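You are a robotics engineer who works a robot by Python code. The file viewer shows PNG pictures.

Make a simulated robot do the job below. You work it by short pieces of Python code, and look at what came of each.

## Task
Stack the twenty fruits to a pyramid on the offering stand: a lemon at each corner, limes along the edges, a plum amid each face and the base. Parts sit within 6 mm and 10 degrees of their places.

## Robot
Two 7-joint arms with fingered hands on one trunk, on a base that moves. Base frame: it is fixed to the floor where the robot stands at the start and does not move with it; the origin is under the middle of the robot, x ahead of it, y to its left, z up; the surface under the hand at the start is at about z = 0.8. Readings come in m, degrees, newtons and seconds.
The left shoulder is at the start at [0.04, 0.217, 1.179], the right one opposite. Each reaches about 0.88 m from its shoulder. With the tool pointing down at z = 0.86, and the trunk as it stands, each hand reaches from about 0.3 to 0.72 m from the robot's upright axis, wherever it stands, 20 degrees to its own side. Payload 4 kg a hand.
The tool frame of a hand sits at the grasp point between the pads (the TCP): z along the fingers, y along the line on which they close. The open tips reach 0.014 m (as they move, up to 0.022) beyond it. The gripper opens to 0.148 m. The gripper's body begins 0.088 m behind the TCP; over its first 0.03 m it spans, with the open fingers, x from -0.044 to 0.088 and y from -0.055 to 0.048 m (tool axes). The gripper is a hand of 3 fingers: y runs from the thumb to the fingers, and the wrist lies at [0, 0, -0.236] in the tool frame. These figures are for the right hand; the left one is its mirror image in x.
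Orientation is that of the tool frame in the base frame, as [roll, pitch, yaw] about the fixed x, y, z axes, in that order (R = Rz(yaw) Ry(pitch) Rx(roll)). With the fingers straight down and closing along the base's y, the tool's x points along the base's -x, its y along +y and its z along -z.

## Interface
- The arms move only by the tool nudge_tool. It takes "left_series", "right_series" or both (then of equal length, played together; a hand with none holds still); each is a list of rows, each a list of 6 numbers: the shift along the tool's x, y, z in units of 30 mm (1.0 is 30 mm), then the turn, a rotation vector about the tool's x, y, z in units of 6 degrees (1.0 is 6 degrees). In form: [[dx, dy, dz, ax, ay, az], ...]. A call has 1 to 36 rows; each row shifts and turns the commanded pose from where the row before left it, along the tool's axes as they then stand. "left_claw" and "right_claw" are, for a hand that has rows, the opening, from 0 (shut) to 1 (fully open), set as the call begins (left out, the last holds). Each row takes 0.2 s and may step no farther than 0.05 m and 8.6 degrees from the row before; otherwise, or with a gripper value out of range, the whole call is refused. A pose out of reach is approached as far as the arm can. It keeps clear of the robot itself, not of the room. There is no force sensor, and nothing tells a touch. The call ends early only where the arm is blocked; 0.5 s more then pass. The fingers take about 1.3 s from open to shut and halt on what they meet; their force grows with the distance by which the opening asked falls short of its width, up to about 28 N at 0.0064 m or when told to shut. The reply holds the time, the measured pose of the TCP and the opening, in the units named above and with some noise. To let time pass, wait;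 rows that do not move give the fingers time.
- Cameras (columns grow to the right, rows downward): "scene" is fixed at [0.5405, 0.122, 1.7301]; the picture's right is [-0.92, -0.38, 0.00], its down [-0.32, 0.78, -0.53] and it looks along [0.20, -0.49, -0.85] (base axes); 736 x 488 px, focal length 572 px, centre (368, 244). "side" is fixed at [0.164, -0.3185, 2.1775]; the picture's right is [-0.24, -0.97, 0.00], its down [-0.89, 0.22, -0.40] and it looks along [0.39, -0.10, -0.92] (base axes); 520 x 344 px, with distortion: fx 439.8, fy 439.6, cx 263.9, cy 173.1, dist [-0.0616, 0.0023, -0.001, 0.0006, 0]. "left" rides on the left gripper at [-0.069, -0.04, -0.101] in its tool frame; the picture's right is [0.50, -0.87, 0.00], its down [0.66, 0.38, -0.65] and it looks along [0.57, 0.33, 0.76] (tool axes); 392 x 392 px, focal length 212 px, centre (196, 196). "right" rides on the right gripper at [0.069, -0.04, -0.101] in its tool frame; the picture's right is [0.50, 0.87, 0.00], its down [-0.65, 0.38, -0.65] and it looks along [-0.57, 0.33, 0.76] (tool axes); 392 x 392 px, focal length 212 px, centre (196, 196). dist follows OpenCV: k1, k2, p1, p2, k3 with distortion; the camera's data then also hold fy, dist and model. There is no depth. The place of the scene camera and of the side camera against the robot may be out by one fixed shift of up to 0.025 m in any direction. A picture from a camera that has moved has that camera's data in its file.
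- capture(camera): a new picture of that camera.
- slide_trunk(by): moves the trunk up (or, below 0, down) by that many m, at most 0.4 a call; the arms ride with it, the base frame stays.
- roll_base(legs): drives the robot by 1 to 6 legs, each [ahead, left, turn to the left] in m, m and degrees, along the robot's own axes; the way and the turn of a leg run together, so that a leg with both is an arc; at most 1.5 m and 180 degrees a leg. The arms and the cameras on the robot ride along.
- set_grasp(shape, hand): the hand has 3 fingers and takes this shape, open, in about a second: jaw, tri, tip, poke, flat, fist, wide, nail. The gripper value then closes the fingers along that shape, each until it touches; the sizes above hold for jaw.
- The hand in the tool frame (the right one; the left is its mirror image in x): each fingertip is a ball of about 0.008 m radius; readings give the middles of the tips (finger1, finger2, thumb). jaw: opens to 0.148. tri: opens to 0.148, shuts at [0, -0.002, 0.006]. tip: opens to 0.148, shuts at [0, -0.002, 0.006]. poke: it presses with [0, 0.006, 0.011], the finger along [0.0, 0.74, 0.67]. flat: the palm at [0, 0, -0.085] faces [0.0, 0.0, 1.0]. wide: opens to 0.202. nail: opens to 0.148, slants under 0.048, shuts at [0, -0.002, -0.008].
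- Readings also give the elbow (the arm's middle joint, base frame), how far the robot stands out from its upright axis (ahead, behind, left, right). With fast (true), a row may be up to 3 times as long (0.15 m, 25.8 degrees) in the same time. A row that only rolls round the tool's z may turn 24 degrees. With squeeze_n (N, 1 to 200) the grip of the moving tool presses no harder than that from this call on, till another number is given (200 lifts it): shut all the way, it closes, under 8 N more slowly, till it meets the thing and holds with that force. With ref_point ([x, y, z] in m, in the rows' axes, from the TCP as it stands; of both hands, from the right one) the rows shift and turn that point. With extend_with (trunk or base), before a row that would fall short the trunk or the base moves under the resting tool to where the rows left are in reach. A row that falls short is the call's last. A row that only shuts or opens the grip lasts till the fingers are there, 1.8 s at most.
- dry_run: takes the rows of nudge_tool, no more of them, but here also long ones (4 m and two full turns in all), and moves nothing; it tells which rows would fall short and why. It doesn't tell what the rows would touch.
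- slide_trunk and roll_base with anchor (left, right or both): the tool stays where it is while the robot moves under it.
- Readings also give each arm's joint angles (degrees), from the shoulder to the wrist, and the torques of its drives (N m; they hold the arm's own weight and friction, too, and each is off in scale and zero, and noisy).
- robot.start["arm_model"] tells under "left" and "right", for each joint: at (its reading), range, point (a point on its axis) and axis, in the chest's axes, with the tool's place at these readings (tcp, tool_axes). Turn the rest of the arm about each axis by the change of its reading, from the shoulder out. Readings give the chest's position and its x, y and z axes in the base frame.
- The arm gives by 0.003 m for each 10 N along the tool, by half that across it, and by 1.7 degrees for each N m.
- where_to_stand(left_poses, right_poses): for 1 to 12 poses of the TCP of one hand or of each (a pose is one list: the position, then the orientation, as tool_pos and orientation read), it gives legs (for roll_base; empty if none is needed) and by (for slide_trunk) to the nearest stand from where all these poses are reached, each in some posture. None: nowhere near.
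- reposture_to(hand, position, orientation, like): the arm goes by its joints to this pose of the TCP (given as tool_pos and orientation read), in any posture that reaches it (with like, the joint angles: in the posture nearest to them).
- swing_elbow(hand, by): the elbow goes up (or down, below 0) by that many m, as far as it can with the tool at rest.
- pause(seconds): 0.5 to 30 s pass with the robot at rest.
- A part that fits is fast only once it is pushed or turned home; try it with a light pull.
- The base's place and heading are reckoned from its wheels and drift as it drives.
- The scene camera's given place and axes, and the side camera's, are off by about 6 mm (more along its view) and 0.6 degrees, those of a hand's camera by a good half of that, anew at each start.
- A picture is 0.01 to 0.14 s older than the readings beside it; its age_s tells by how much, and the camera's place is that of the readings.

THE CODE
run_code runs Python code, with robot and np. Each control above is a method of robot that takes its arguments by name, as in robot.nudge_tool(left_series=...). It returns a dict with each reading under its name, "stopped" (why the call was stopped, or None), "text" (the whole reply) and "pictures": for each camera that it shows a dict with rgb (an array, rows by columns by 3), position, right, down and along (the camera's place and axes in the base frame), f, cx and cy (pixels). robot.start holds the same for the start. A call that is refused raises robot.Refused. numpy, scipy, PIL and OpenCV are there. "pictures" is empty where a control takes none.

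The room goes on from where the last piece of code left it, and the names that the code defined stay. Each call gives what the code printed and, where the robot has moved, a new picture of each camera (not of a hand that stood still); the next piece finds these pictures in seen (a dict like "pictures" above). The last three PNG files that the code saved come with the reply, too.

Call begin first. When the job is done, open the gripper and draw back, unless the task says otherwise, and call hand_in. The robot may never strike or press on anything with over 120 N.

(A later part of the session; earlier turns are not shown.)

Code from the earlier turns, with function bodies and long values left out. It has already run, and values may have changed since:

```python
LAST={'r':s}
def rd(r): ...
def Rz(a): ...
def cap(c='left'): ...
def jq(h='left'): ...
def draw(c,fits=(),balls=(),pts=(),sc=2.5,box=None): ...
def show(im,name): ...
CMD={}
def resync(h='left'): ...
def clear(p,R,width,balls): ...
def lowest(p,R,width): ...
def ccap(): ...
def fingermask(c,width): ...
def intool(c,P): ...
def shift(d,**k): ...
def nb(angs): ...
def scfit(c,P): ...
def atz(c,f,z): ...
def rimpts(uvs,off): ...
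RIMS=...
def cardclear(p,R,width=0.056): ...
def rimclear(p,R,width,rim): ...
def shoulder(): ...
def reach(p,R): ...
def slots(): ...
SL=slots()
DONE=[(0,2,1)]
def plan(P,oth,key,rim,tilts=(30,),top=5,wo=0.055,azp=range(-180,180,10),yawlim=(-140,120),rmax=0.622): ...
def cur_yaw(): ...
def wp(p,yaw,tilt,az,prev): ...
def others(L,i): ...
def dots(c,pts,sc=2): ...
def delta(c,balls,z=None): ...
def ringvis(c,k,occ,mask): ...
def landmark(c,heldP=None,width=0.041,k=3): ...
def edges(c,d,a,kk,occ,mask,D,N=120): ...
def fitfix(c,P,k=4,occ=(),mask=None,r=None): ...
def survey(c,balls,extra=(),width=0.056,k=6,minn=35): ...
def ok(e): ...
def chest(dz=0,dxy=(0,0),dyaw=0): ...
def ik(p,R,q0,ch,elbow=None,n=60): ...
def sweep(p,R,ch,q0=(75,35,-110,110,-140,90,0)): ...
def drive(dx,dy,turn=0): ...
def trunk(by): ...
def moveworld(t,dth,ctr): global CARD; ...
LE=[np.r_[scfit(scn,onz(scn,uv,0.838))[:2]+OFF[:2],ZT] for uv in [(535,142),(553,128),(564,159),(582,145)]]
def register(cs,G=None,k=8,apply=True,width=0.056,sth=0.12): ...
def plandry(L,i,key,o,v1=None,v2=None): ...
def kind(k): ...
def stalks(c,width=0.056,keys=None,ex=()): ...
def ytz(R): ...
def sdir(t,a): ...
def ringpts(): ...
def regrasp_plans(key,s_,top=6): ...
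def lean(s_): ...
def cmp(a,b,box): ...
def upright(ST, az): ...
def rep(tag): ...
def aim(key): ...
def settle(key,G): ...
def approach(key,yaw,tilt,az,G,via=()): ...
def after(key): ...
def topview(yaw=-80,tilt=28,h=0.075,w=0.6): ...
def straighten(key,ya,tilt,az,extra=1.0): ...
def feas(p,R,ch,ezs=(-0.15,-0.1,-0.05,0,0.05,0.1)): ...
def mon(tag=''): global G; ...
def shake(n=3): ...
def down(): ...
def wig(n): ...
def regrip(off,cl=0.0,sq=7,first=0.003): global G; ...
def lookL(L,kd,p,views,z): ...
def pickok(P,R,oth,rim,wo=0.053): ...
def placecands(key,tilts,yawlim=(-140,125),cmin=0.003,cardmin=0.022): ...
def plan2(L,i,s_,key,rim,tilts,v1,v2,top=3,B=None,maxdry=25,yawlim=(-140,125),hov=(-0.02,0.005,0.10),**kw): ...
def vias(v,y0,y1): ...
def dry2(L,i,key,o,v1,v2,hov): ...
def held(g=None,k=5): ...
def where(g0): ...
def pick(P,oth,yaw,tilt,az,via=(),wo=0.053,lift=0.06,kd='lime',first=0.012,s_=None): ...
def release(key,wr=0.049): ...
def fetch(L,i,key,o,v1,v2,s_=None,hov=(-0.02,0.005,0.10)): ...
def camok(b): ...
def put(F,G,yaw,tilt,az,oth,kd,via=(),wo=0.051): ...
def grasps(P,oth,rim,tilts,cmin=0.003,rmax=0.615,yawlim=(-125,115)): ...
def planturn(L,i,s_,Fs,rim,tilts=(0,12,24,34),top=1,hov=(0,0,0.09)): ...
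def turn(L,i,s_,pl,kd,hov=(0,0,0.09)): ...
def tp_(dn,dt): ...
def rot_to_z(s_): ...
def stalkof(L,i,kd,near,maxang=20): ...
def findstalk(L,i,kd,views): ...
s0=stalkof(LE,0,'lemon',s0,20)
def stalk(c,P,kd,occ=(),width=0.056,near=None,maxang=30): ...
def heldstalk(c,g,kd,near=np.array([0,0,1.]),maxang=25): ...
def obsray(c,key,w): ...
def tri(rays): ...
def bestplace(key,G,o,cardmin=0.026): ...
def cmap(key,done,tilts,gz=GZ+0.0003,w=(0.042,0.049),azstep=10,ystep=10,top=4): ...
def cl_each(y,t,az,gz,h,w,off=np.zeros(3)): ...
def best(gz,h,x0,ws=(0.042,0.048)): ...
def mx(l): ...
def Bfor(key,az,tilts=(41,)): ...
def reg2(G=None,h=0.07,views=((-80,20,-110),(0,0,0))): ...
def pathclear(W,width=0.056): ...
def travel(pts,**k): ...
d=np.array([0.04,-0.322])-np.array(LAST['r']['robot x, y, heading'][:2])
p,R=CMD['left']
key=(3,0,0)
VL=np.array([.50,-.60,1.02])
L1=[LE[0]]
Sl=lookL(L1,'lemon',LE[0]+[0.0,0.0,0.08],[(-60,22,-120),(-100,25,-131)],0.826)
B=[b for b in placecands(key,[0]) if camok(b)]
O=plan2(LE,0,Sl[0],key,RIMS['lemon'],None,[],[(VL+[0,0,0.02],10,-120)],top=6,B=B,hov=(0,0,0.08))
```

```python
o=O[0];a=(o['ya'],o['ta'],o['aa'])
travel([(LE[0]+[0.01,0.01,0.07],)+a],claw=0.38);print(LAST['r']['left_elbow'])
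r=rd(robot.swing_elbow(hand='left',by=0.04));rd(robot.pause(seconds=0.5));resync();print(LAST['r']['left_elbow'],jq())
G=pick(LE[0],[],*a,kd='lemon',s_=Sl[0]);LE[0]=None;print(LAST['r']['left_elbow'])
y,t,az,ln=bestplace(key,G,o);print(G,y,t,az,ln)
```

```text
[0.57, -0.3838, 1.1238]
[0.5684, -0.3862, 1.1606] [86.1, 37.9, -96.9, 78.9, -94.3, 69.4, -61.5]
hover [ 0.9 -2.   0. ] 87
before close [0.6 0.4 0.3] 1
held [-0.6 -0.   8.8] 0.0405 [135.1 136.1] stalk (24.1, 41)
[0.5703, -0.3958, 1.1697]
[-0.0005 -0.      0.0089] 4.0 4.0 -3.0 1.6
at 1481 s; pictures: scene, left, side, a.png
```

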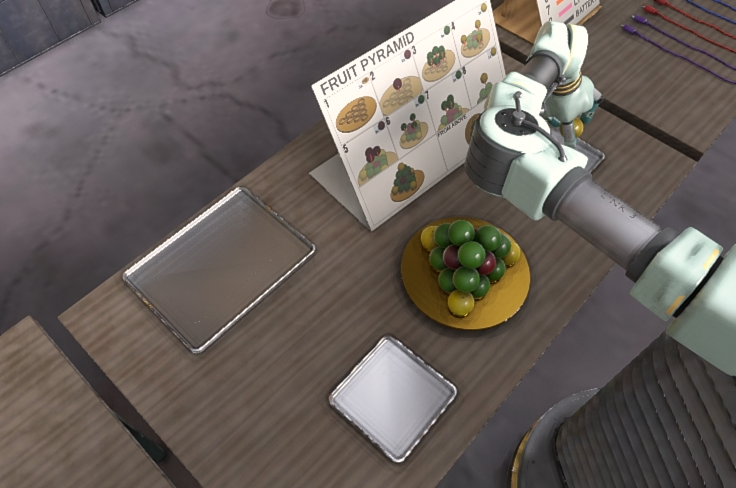

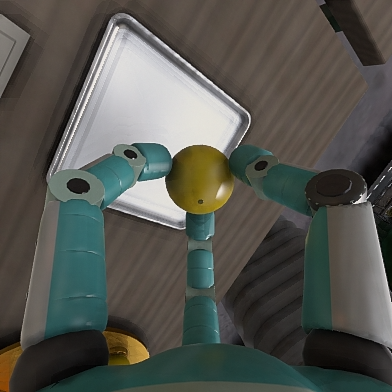

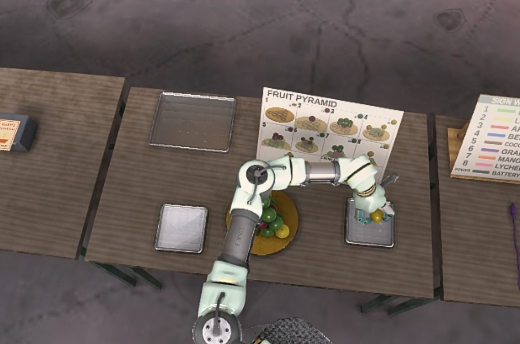

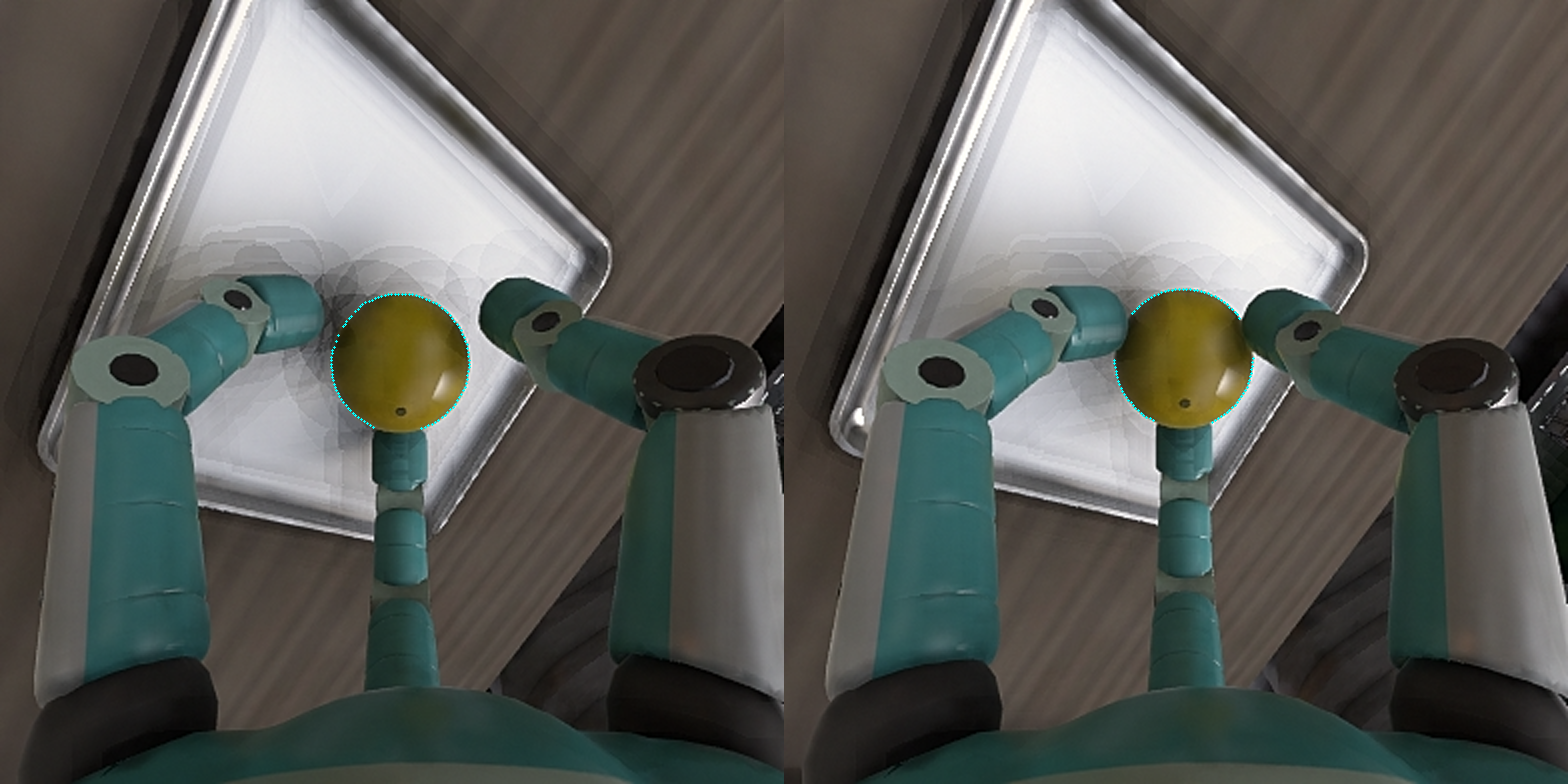

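```python
travel([(np.array([0.49,-0.72,0.96]),-40,20,-130),(VL+[0,0,0.02],-20,8,-120),(SL[key]+[0,0,0.09],y,t,az)],v=0.025,tol=0.01);rd(robot.pause(seconds=0.5));print(LAST['err']);resync()
e=approach(key,y,t,az,G);print(ok(e))
```

```text
[ 0.0009  0.0014 -0.0004]
clearance 14.2 card 0.201
high [-1.   0.   8.8] [134.1 136.7] lm [-1.8 -0.9 -0. ] 4
near [-1.7 -0.3  2. ] lm [-1.3  0.3 -0. ] 5
 at [-0.2  0.1  0.4] lm [-1.1  0.1  0.2] 4 g [-0.8  0.1  8.8] stalk (1.9, -128)
True
at 1492 s; pictures: scene, left, side, a.png
```

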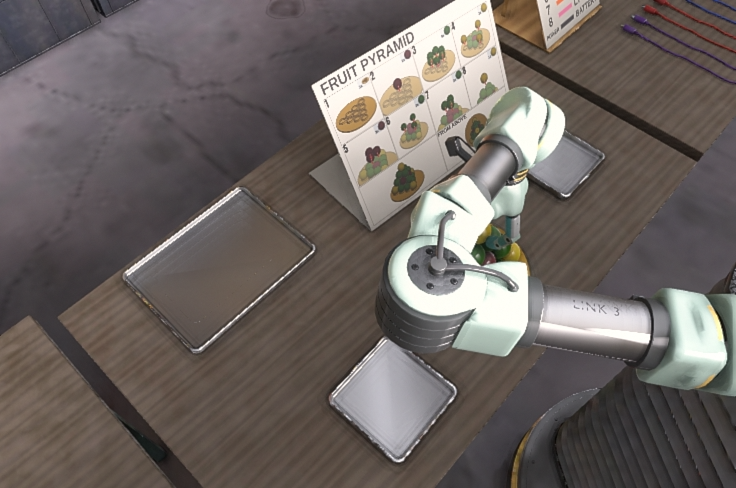

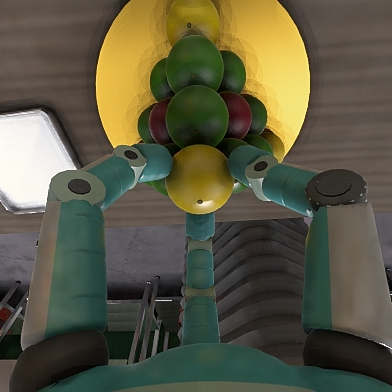

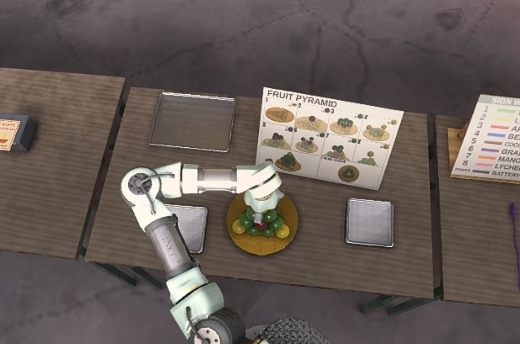

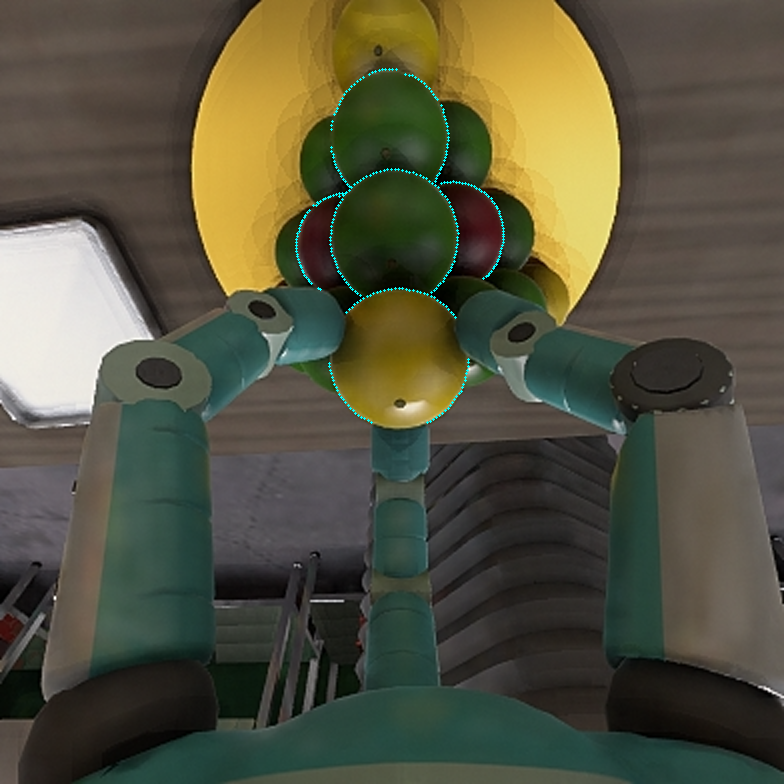

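```python
release(key)
travel([(SL[key]+[0,0,0.10],0,0,0)])
c=topview(h=0.09,w=0.7,tilt=22);print(len(DONE))
```

```text
released 0.0495 [ 0.1 -0.2  0. ] [ 0.7 -0.5  1. ]
after {(0, 0, 0): [0.5, -0.1], (1, 1, 1): [-0.3, -0.8], (1, 0, 0): [-0.2, 0.4], (2, 1, 0): [0.2, 0.5], (2, 0, 0): [0.1, 0.1], (2, 1, 1): [0.2, -0.5], (3, 0, 0): [0.1, -0.0]}
pos {(0, 3, 3): [0.2, -0.3], (0, 3, 0): [-0.6, 0.3], (0, 0, 0): [0.5, 0.1], (1, 0, 0): [-0.5, 0.3], (1, 2, 2): [0.3, -0.2], (1, 2, 0): [-0.3, 0.2], (2, 1, 0): [-0.2, 0.4], (2, 0, 0): [0.5, -0.1], (2, 1, 1): [0.3, -0.2], (3, 0, 0): [0.1, 0.0]} lm [-1.4 -0.4 -0.4]
stalks {(0, 3, 3): (4.3, -119, 0.087), (0, 0, 0): (7.1, 25, 0.069), (1, 0, 0): (3.4, 25, 0.015), (1, 2, 2): (2.4, 119, 0.024), (2, 1, 0): (4.3, 136, 0.016), (2, 0, 0): (5.6, 177, 0.024), (2, 1, 1): (5.1, -131, 0.029), (3, 0, 0): (2.7, -100, 0.1)}
20
at 1503 s; pictures: scene, left, side, a.png, b.png
```

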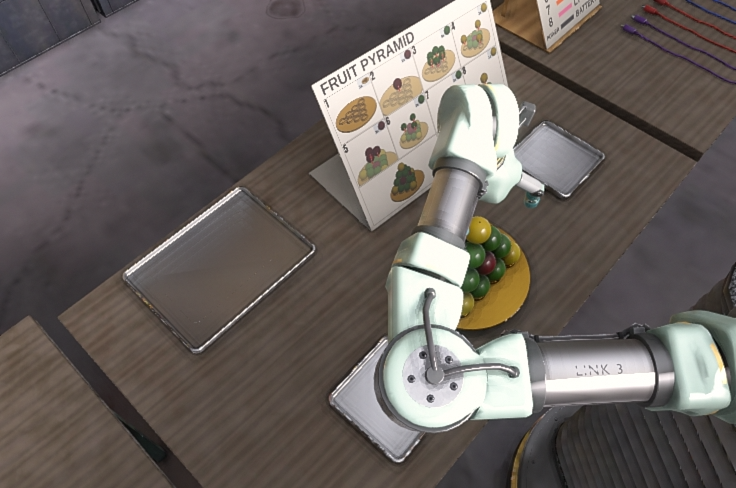

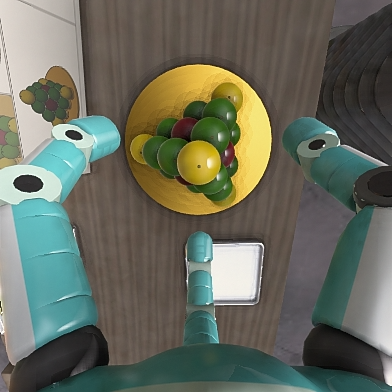

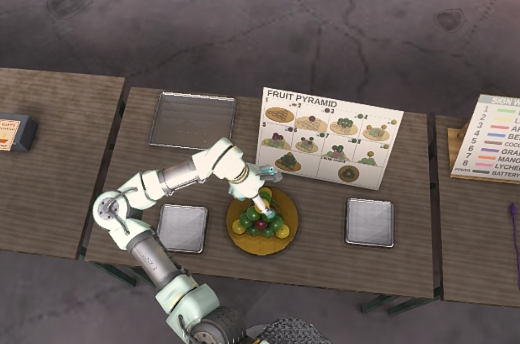

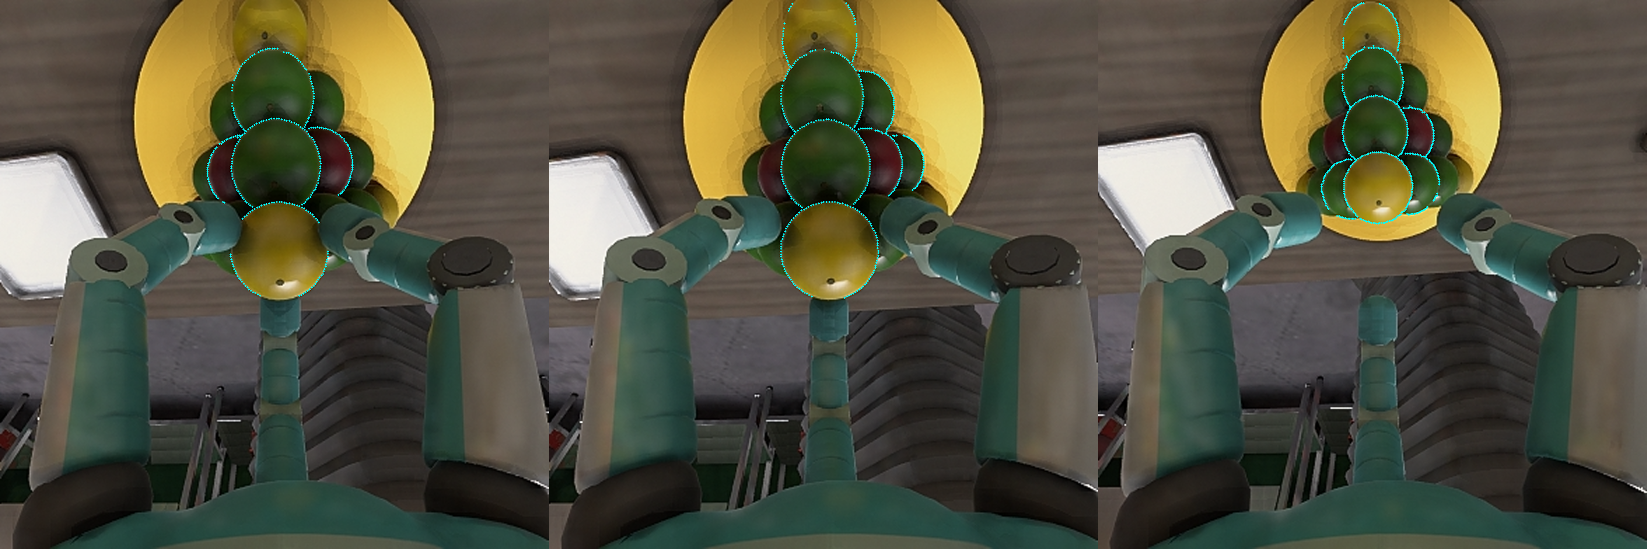

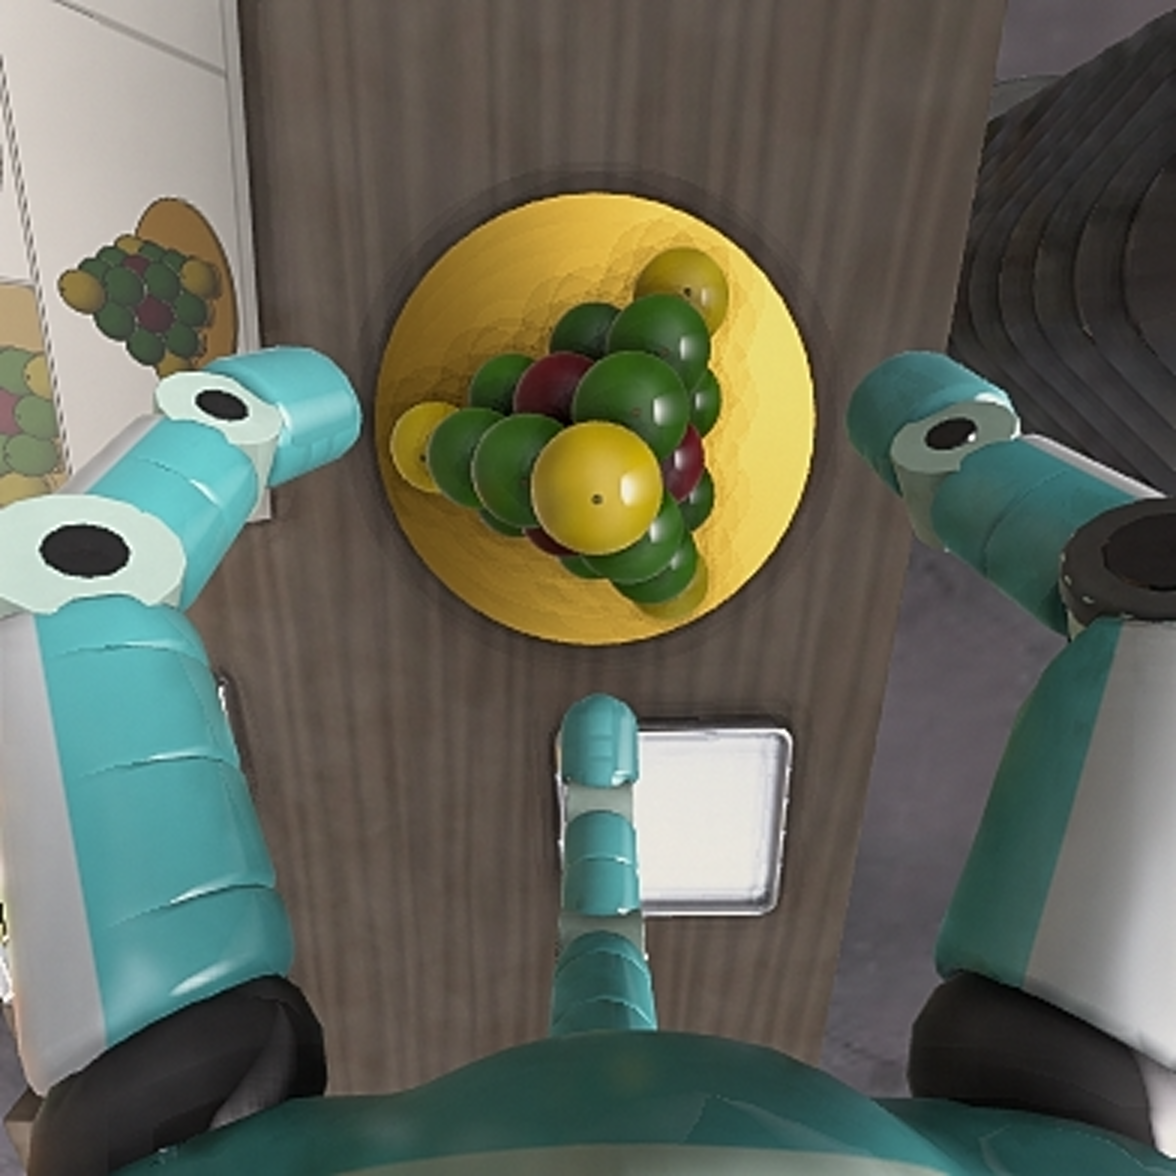

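```python
travel([(np.array([0.59,-0.36,1.08]),-60,15,-110),(np.array([0.62,-0.20,1.04]),-70,20,-105)],claw=0.8)
rd(robot.pause(seconds=0.6));c1=ccap()
rd(robot.pause(seconds=20));c2_=ccap();w=LAST['r']['left_gripper_width']
f1=survey(c1,[SL[k] for k in DONE],(),w,k=4);f2=survey(c2_,[SL[k] for k in DONE],(),w,k=4)
print('creep mm',{k:round(float(np.linalg.norm(atz(c1,a,SL[k][2])-atz(c2_,b,SL[k][2])))*1000,2) for k,a,b in zip(DONE,f1,f2) if a and b})
show(draw(c2_,balls=[SL[k] for k in DONE],sc=3),'a.png')
travel([(np.array([0.60,-0.05,1.10]),-30,0,0)],claw=1.0);rd(robot.pause(seconds=1))
from PIL import Image
s1=cap('scene')['rgb'];s0_=robot.start['pictures']['scene']['rgb']
Image.fromarray(np.hstack([s0_,s1])).save('b.png')
Image.fromarray(s1[190:350,380:560]).resize((900,800),Image.LANCZOS).save('c.png')
print(LAST['r']['left_tool_pos'],LAST['r']['left_gripper_width'],LAST['r']['left_elbow'])
```

```text
creep mm {(0, 3, 0): 0.05}
[0.5987, -0.0496, 1.0999] 0.1472 [0.3762, 0.0961, 1.2438]
at 1530 s; pictures: scene, left, side, a.png, b.png, c.png
```

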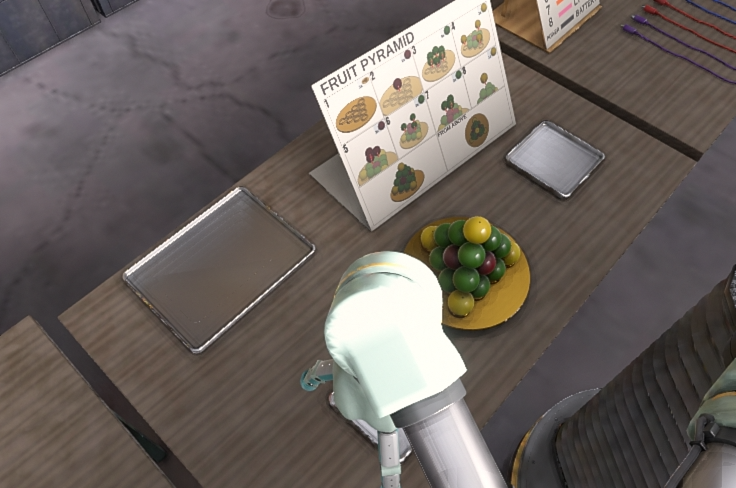

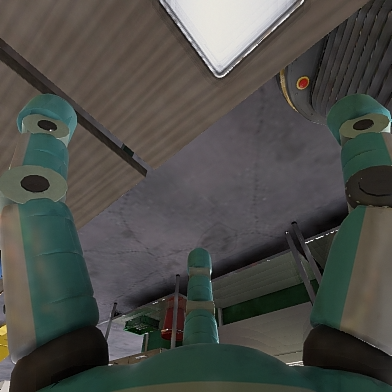

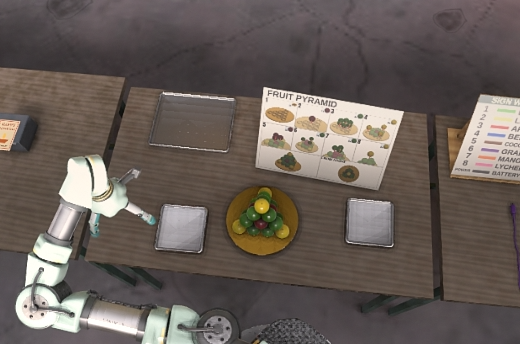

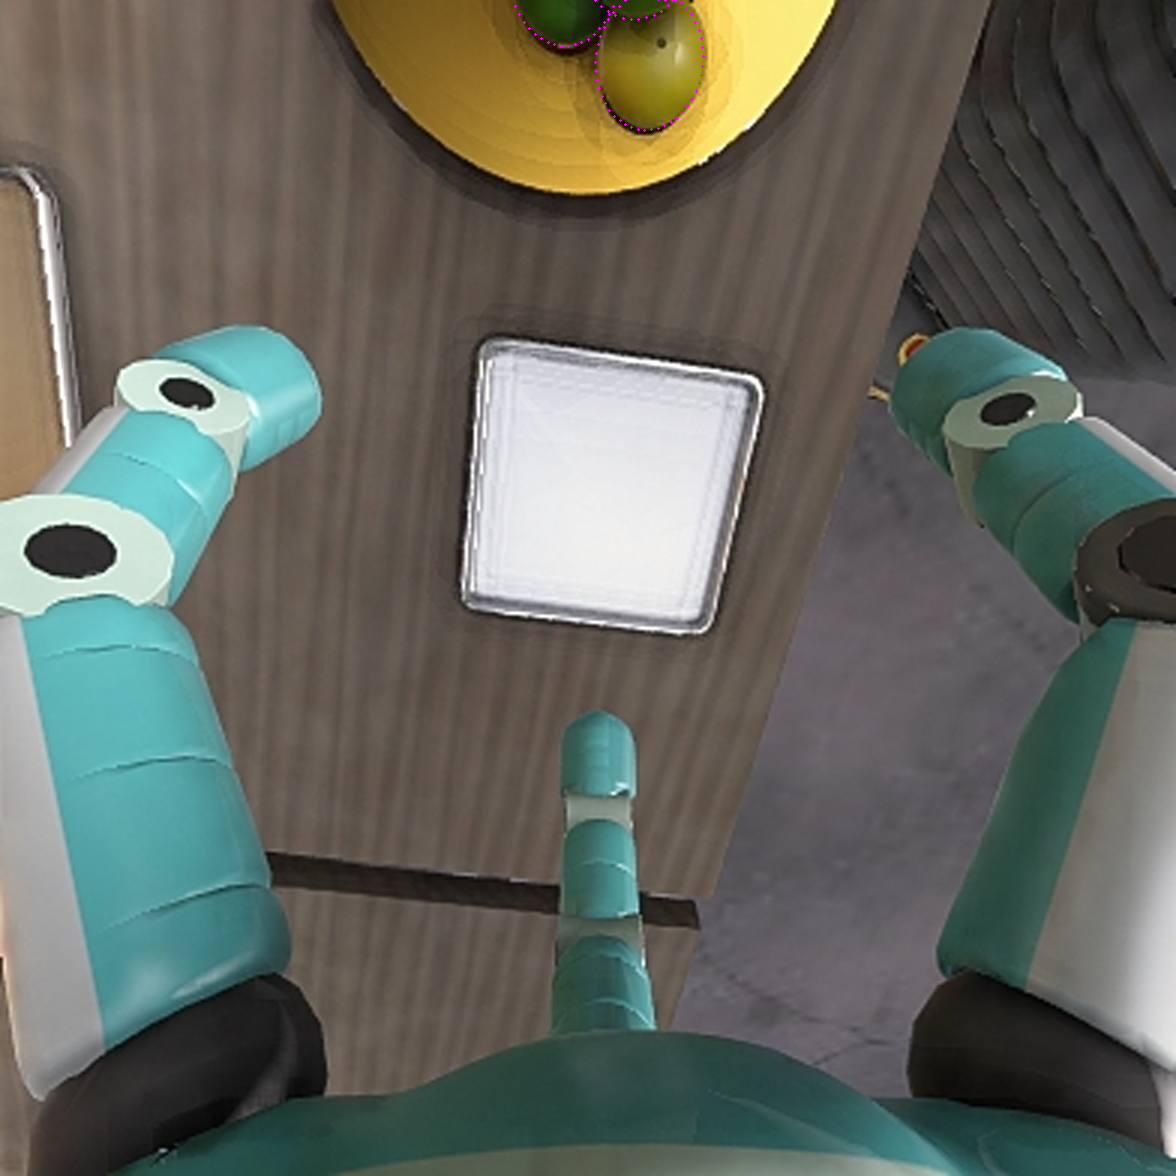

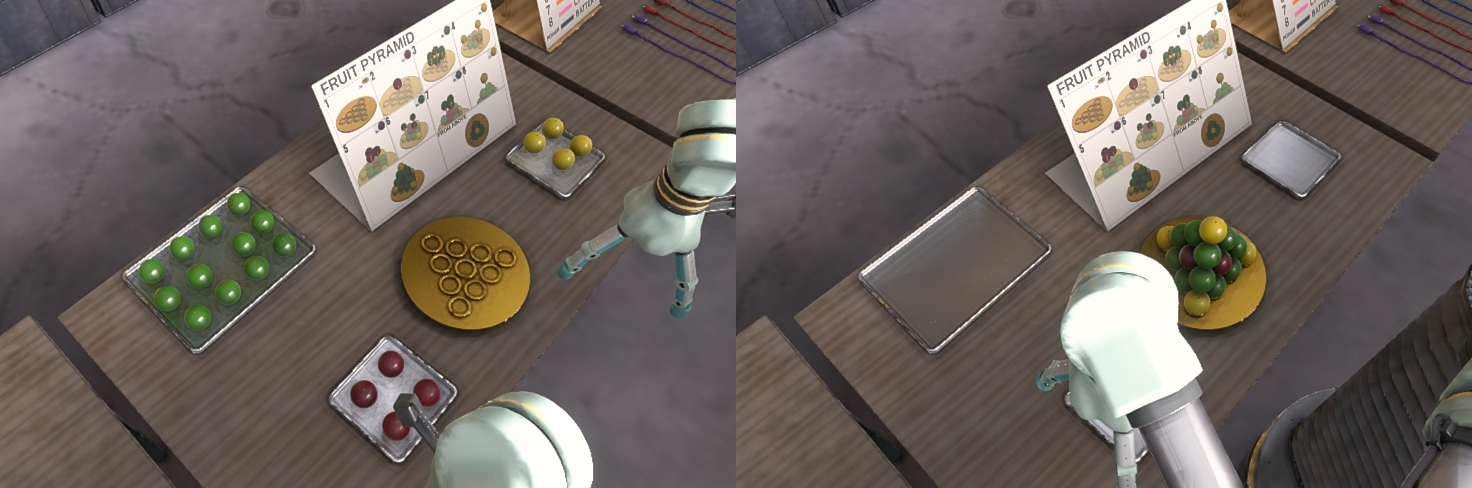

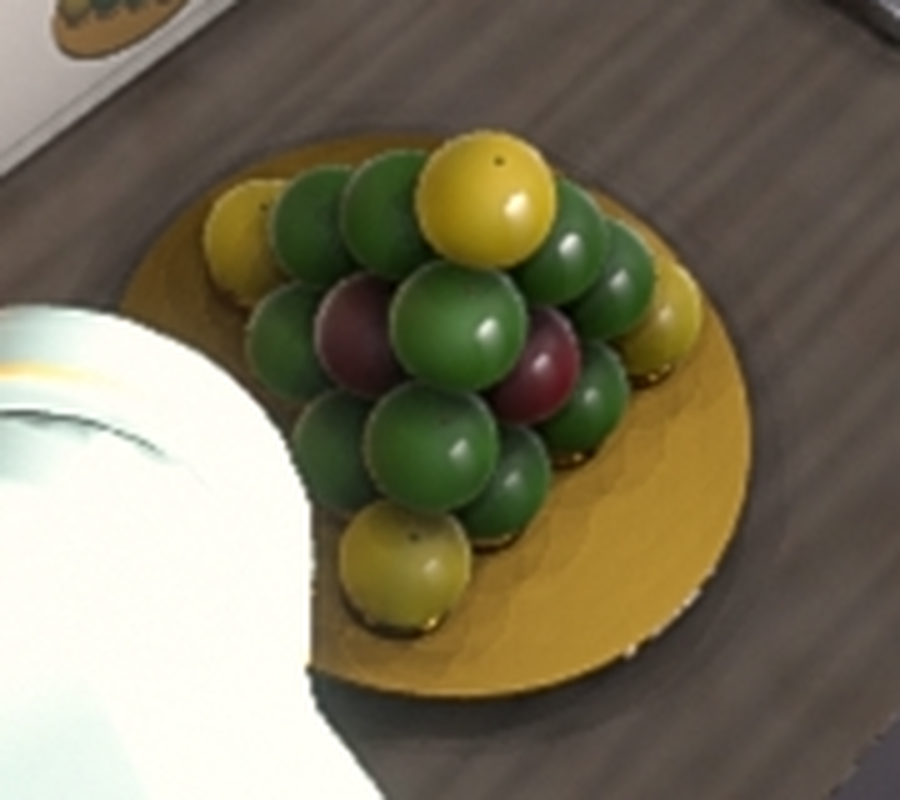

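```python
travel([(np.array([0.60,-0.25,1.10]),-60,10,-100),(np.array([0.58,-0.40,1.07]),-80,22,-110)],claw=0.7,tol=0.01);resync()
c=topview(h=0.09,w=0.7,tilt=22)
travel([(np.array([0.59,-0.38,1.10]),-70,15,-110),(np.array([0.55,0.0,1.12]),-30,0,0)],claw=1.0,tol=0.012);rd(robot.pause(seconds=2))
print(LAST['r']['left_tool_pos'],LAST['r']['left_gripper_width'],LAST['r']['right_tool_pos'],LAST['r']['right_gripper_width'])
```

```text
pos {(0, 3, 3): [0.1, -0.3], (0, 3, 0): [-0.6, 0.5], (0, 0, 0): [0.7, 0.1], (1, 0, 0): [-0.4, 0.2], (1, 2, 2): [0.2, -0.2], (1, 2, 0): [-0.4, 0.2], (2, 1, 0): [0.0, 0.4], (2, 0, 0): [0.3, 0.1], (2, 1, 1): [0.3, -0.2], (3, 0, 0): [-0.0, -0.0]} lm [-0.8 -0.5 -0.6]
stalks {(0, 3, 3): (3.9, -120, 0.088), (0, 0, 0): (7.4, 23, 0.067), (1, 0, 0): (2.3, 23, 0.016), (1, 2, 2): (3.3, 122, 0.023), (2, 1, 0): (4.0, 110, 0.022), (2, 0, 0): (5.2, 175, 0.018), (2, 1, 1): (4.6, -130, 0.029), (3, 0, 0): (2.4, -127, 0.102)}
[0.5519, -0.0016, 1.1201] 0.1479 [-0.0711, -0.8382, 1.0704] 0.1477
at 1542 s; pictures: scene, left, side, b.png
```

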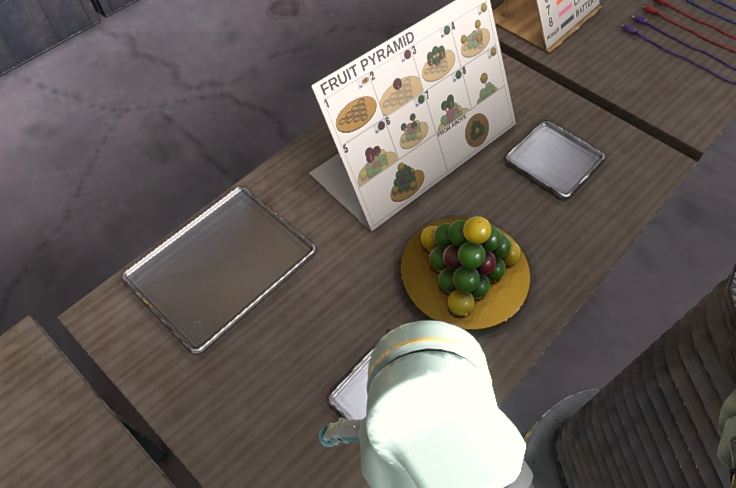

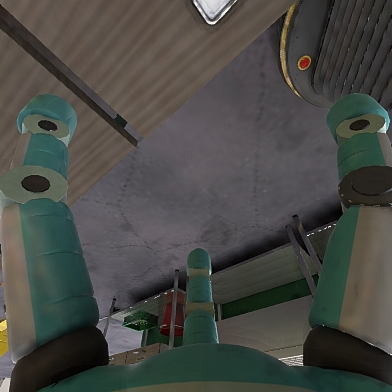

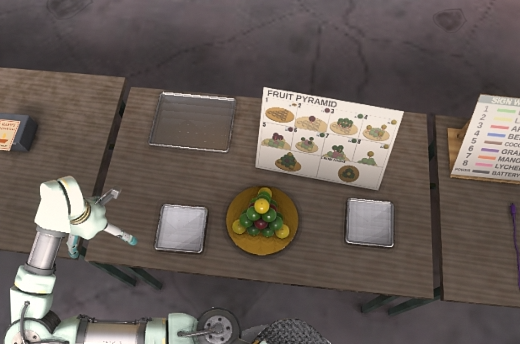

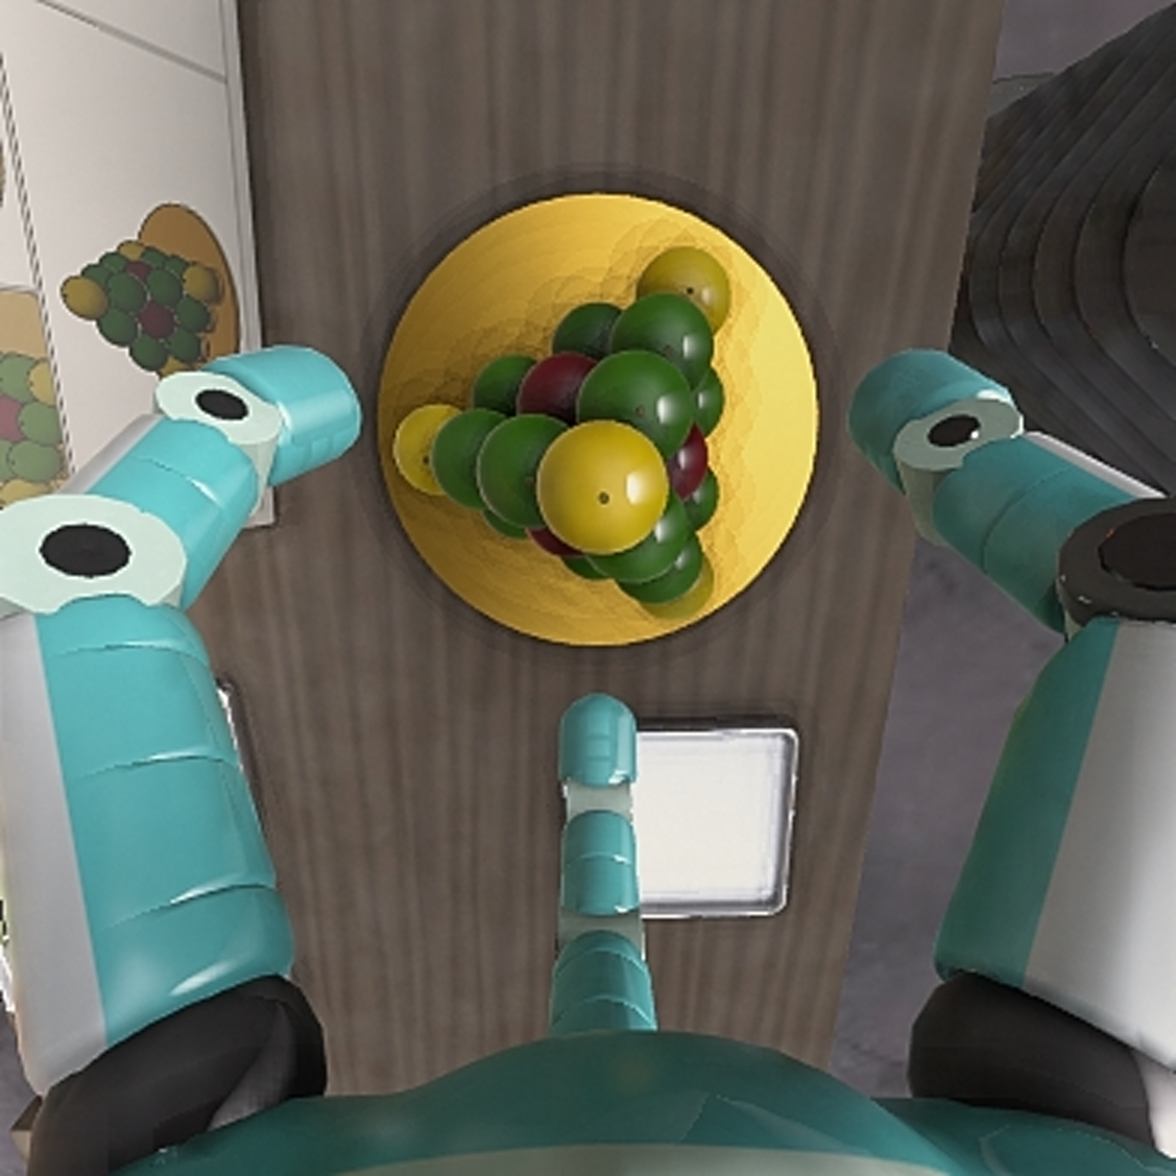

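Request:
hand_in()

```text
Handed in.
```

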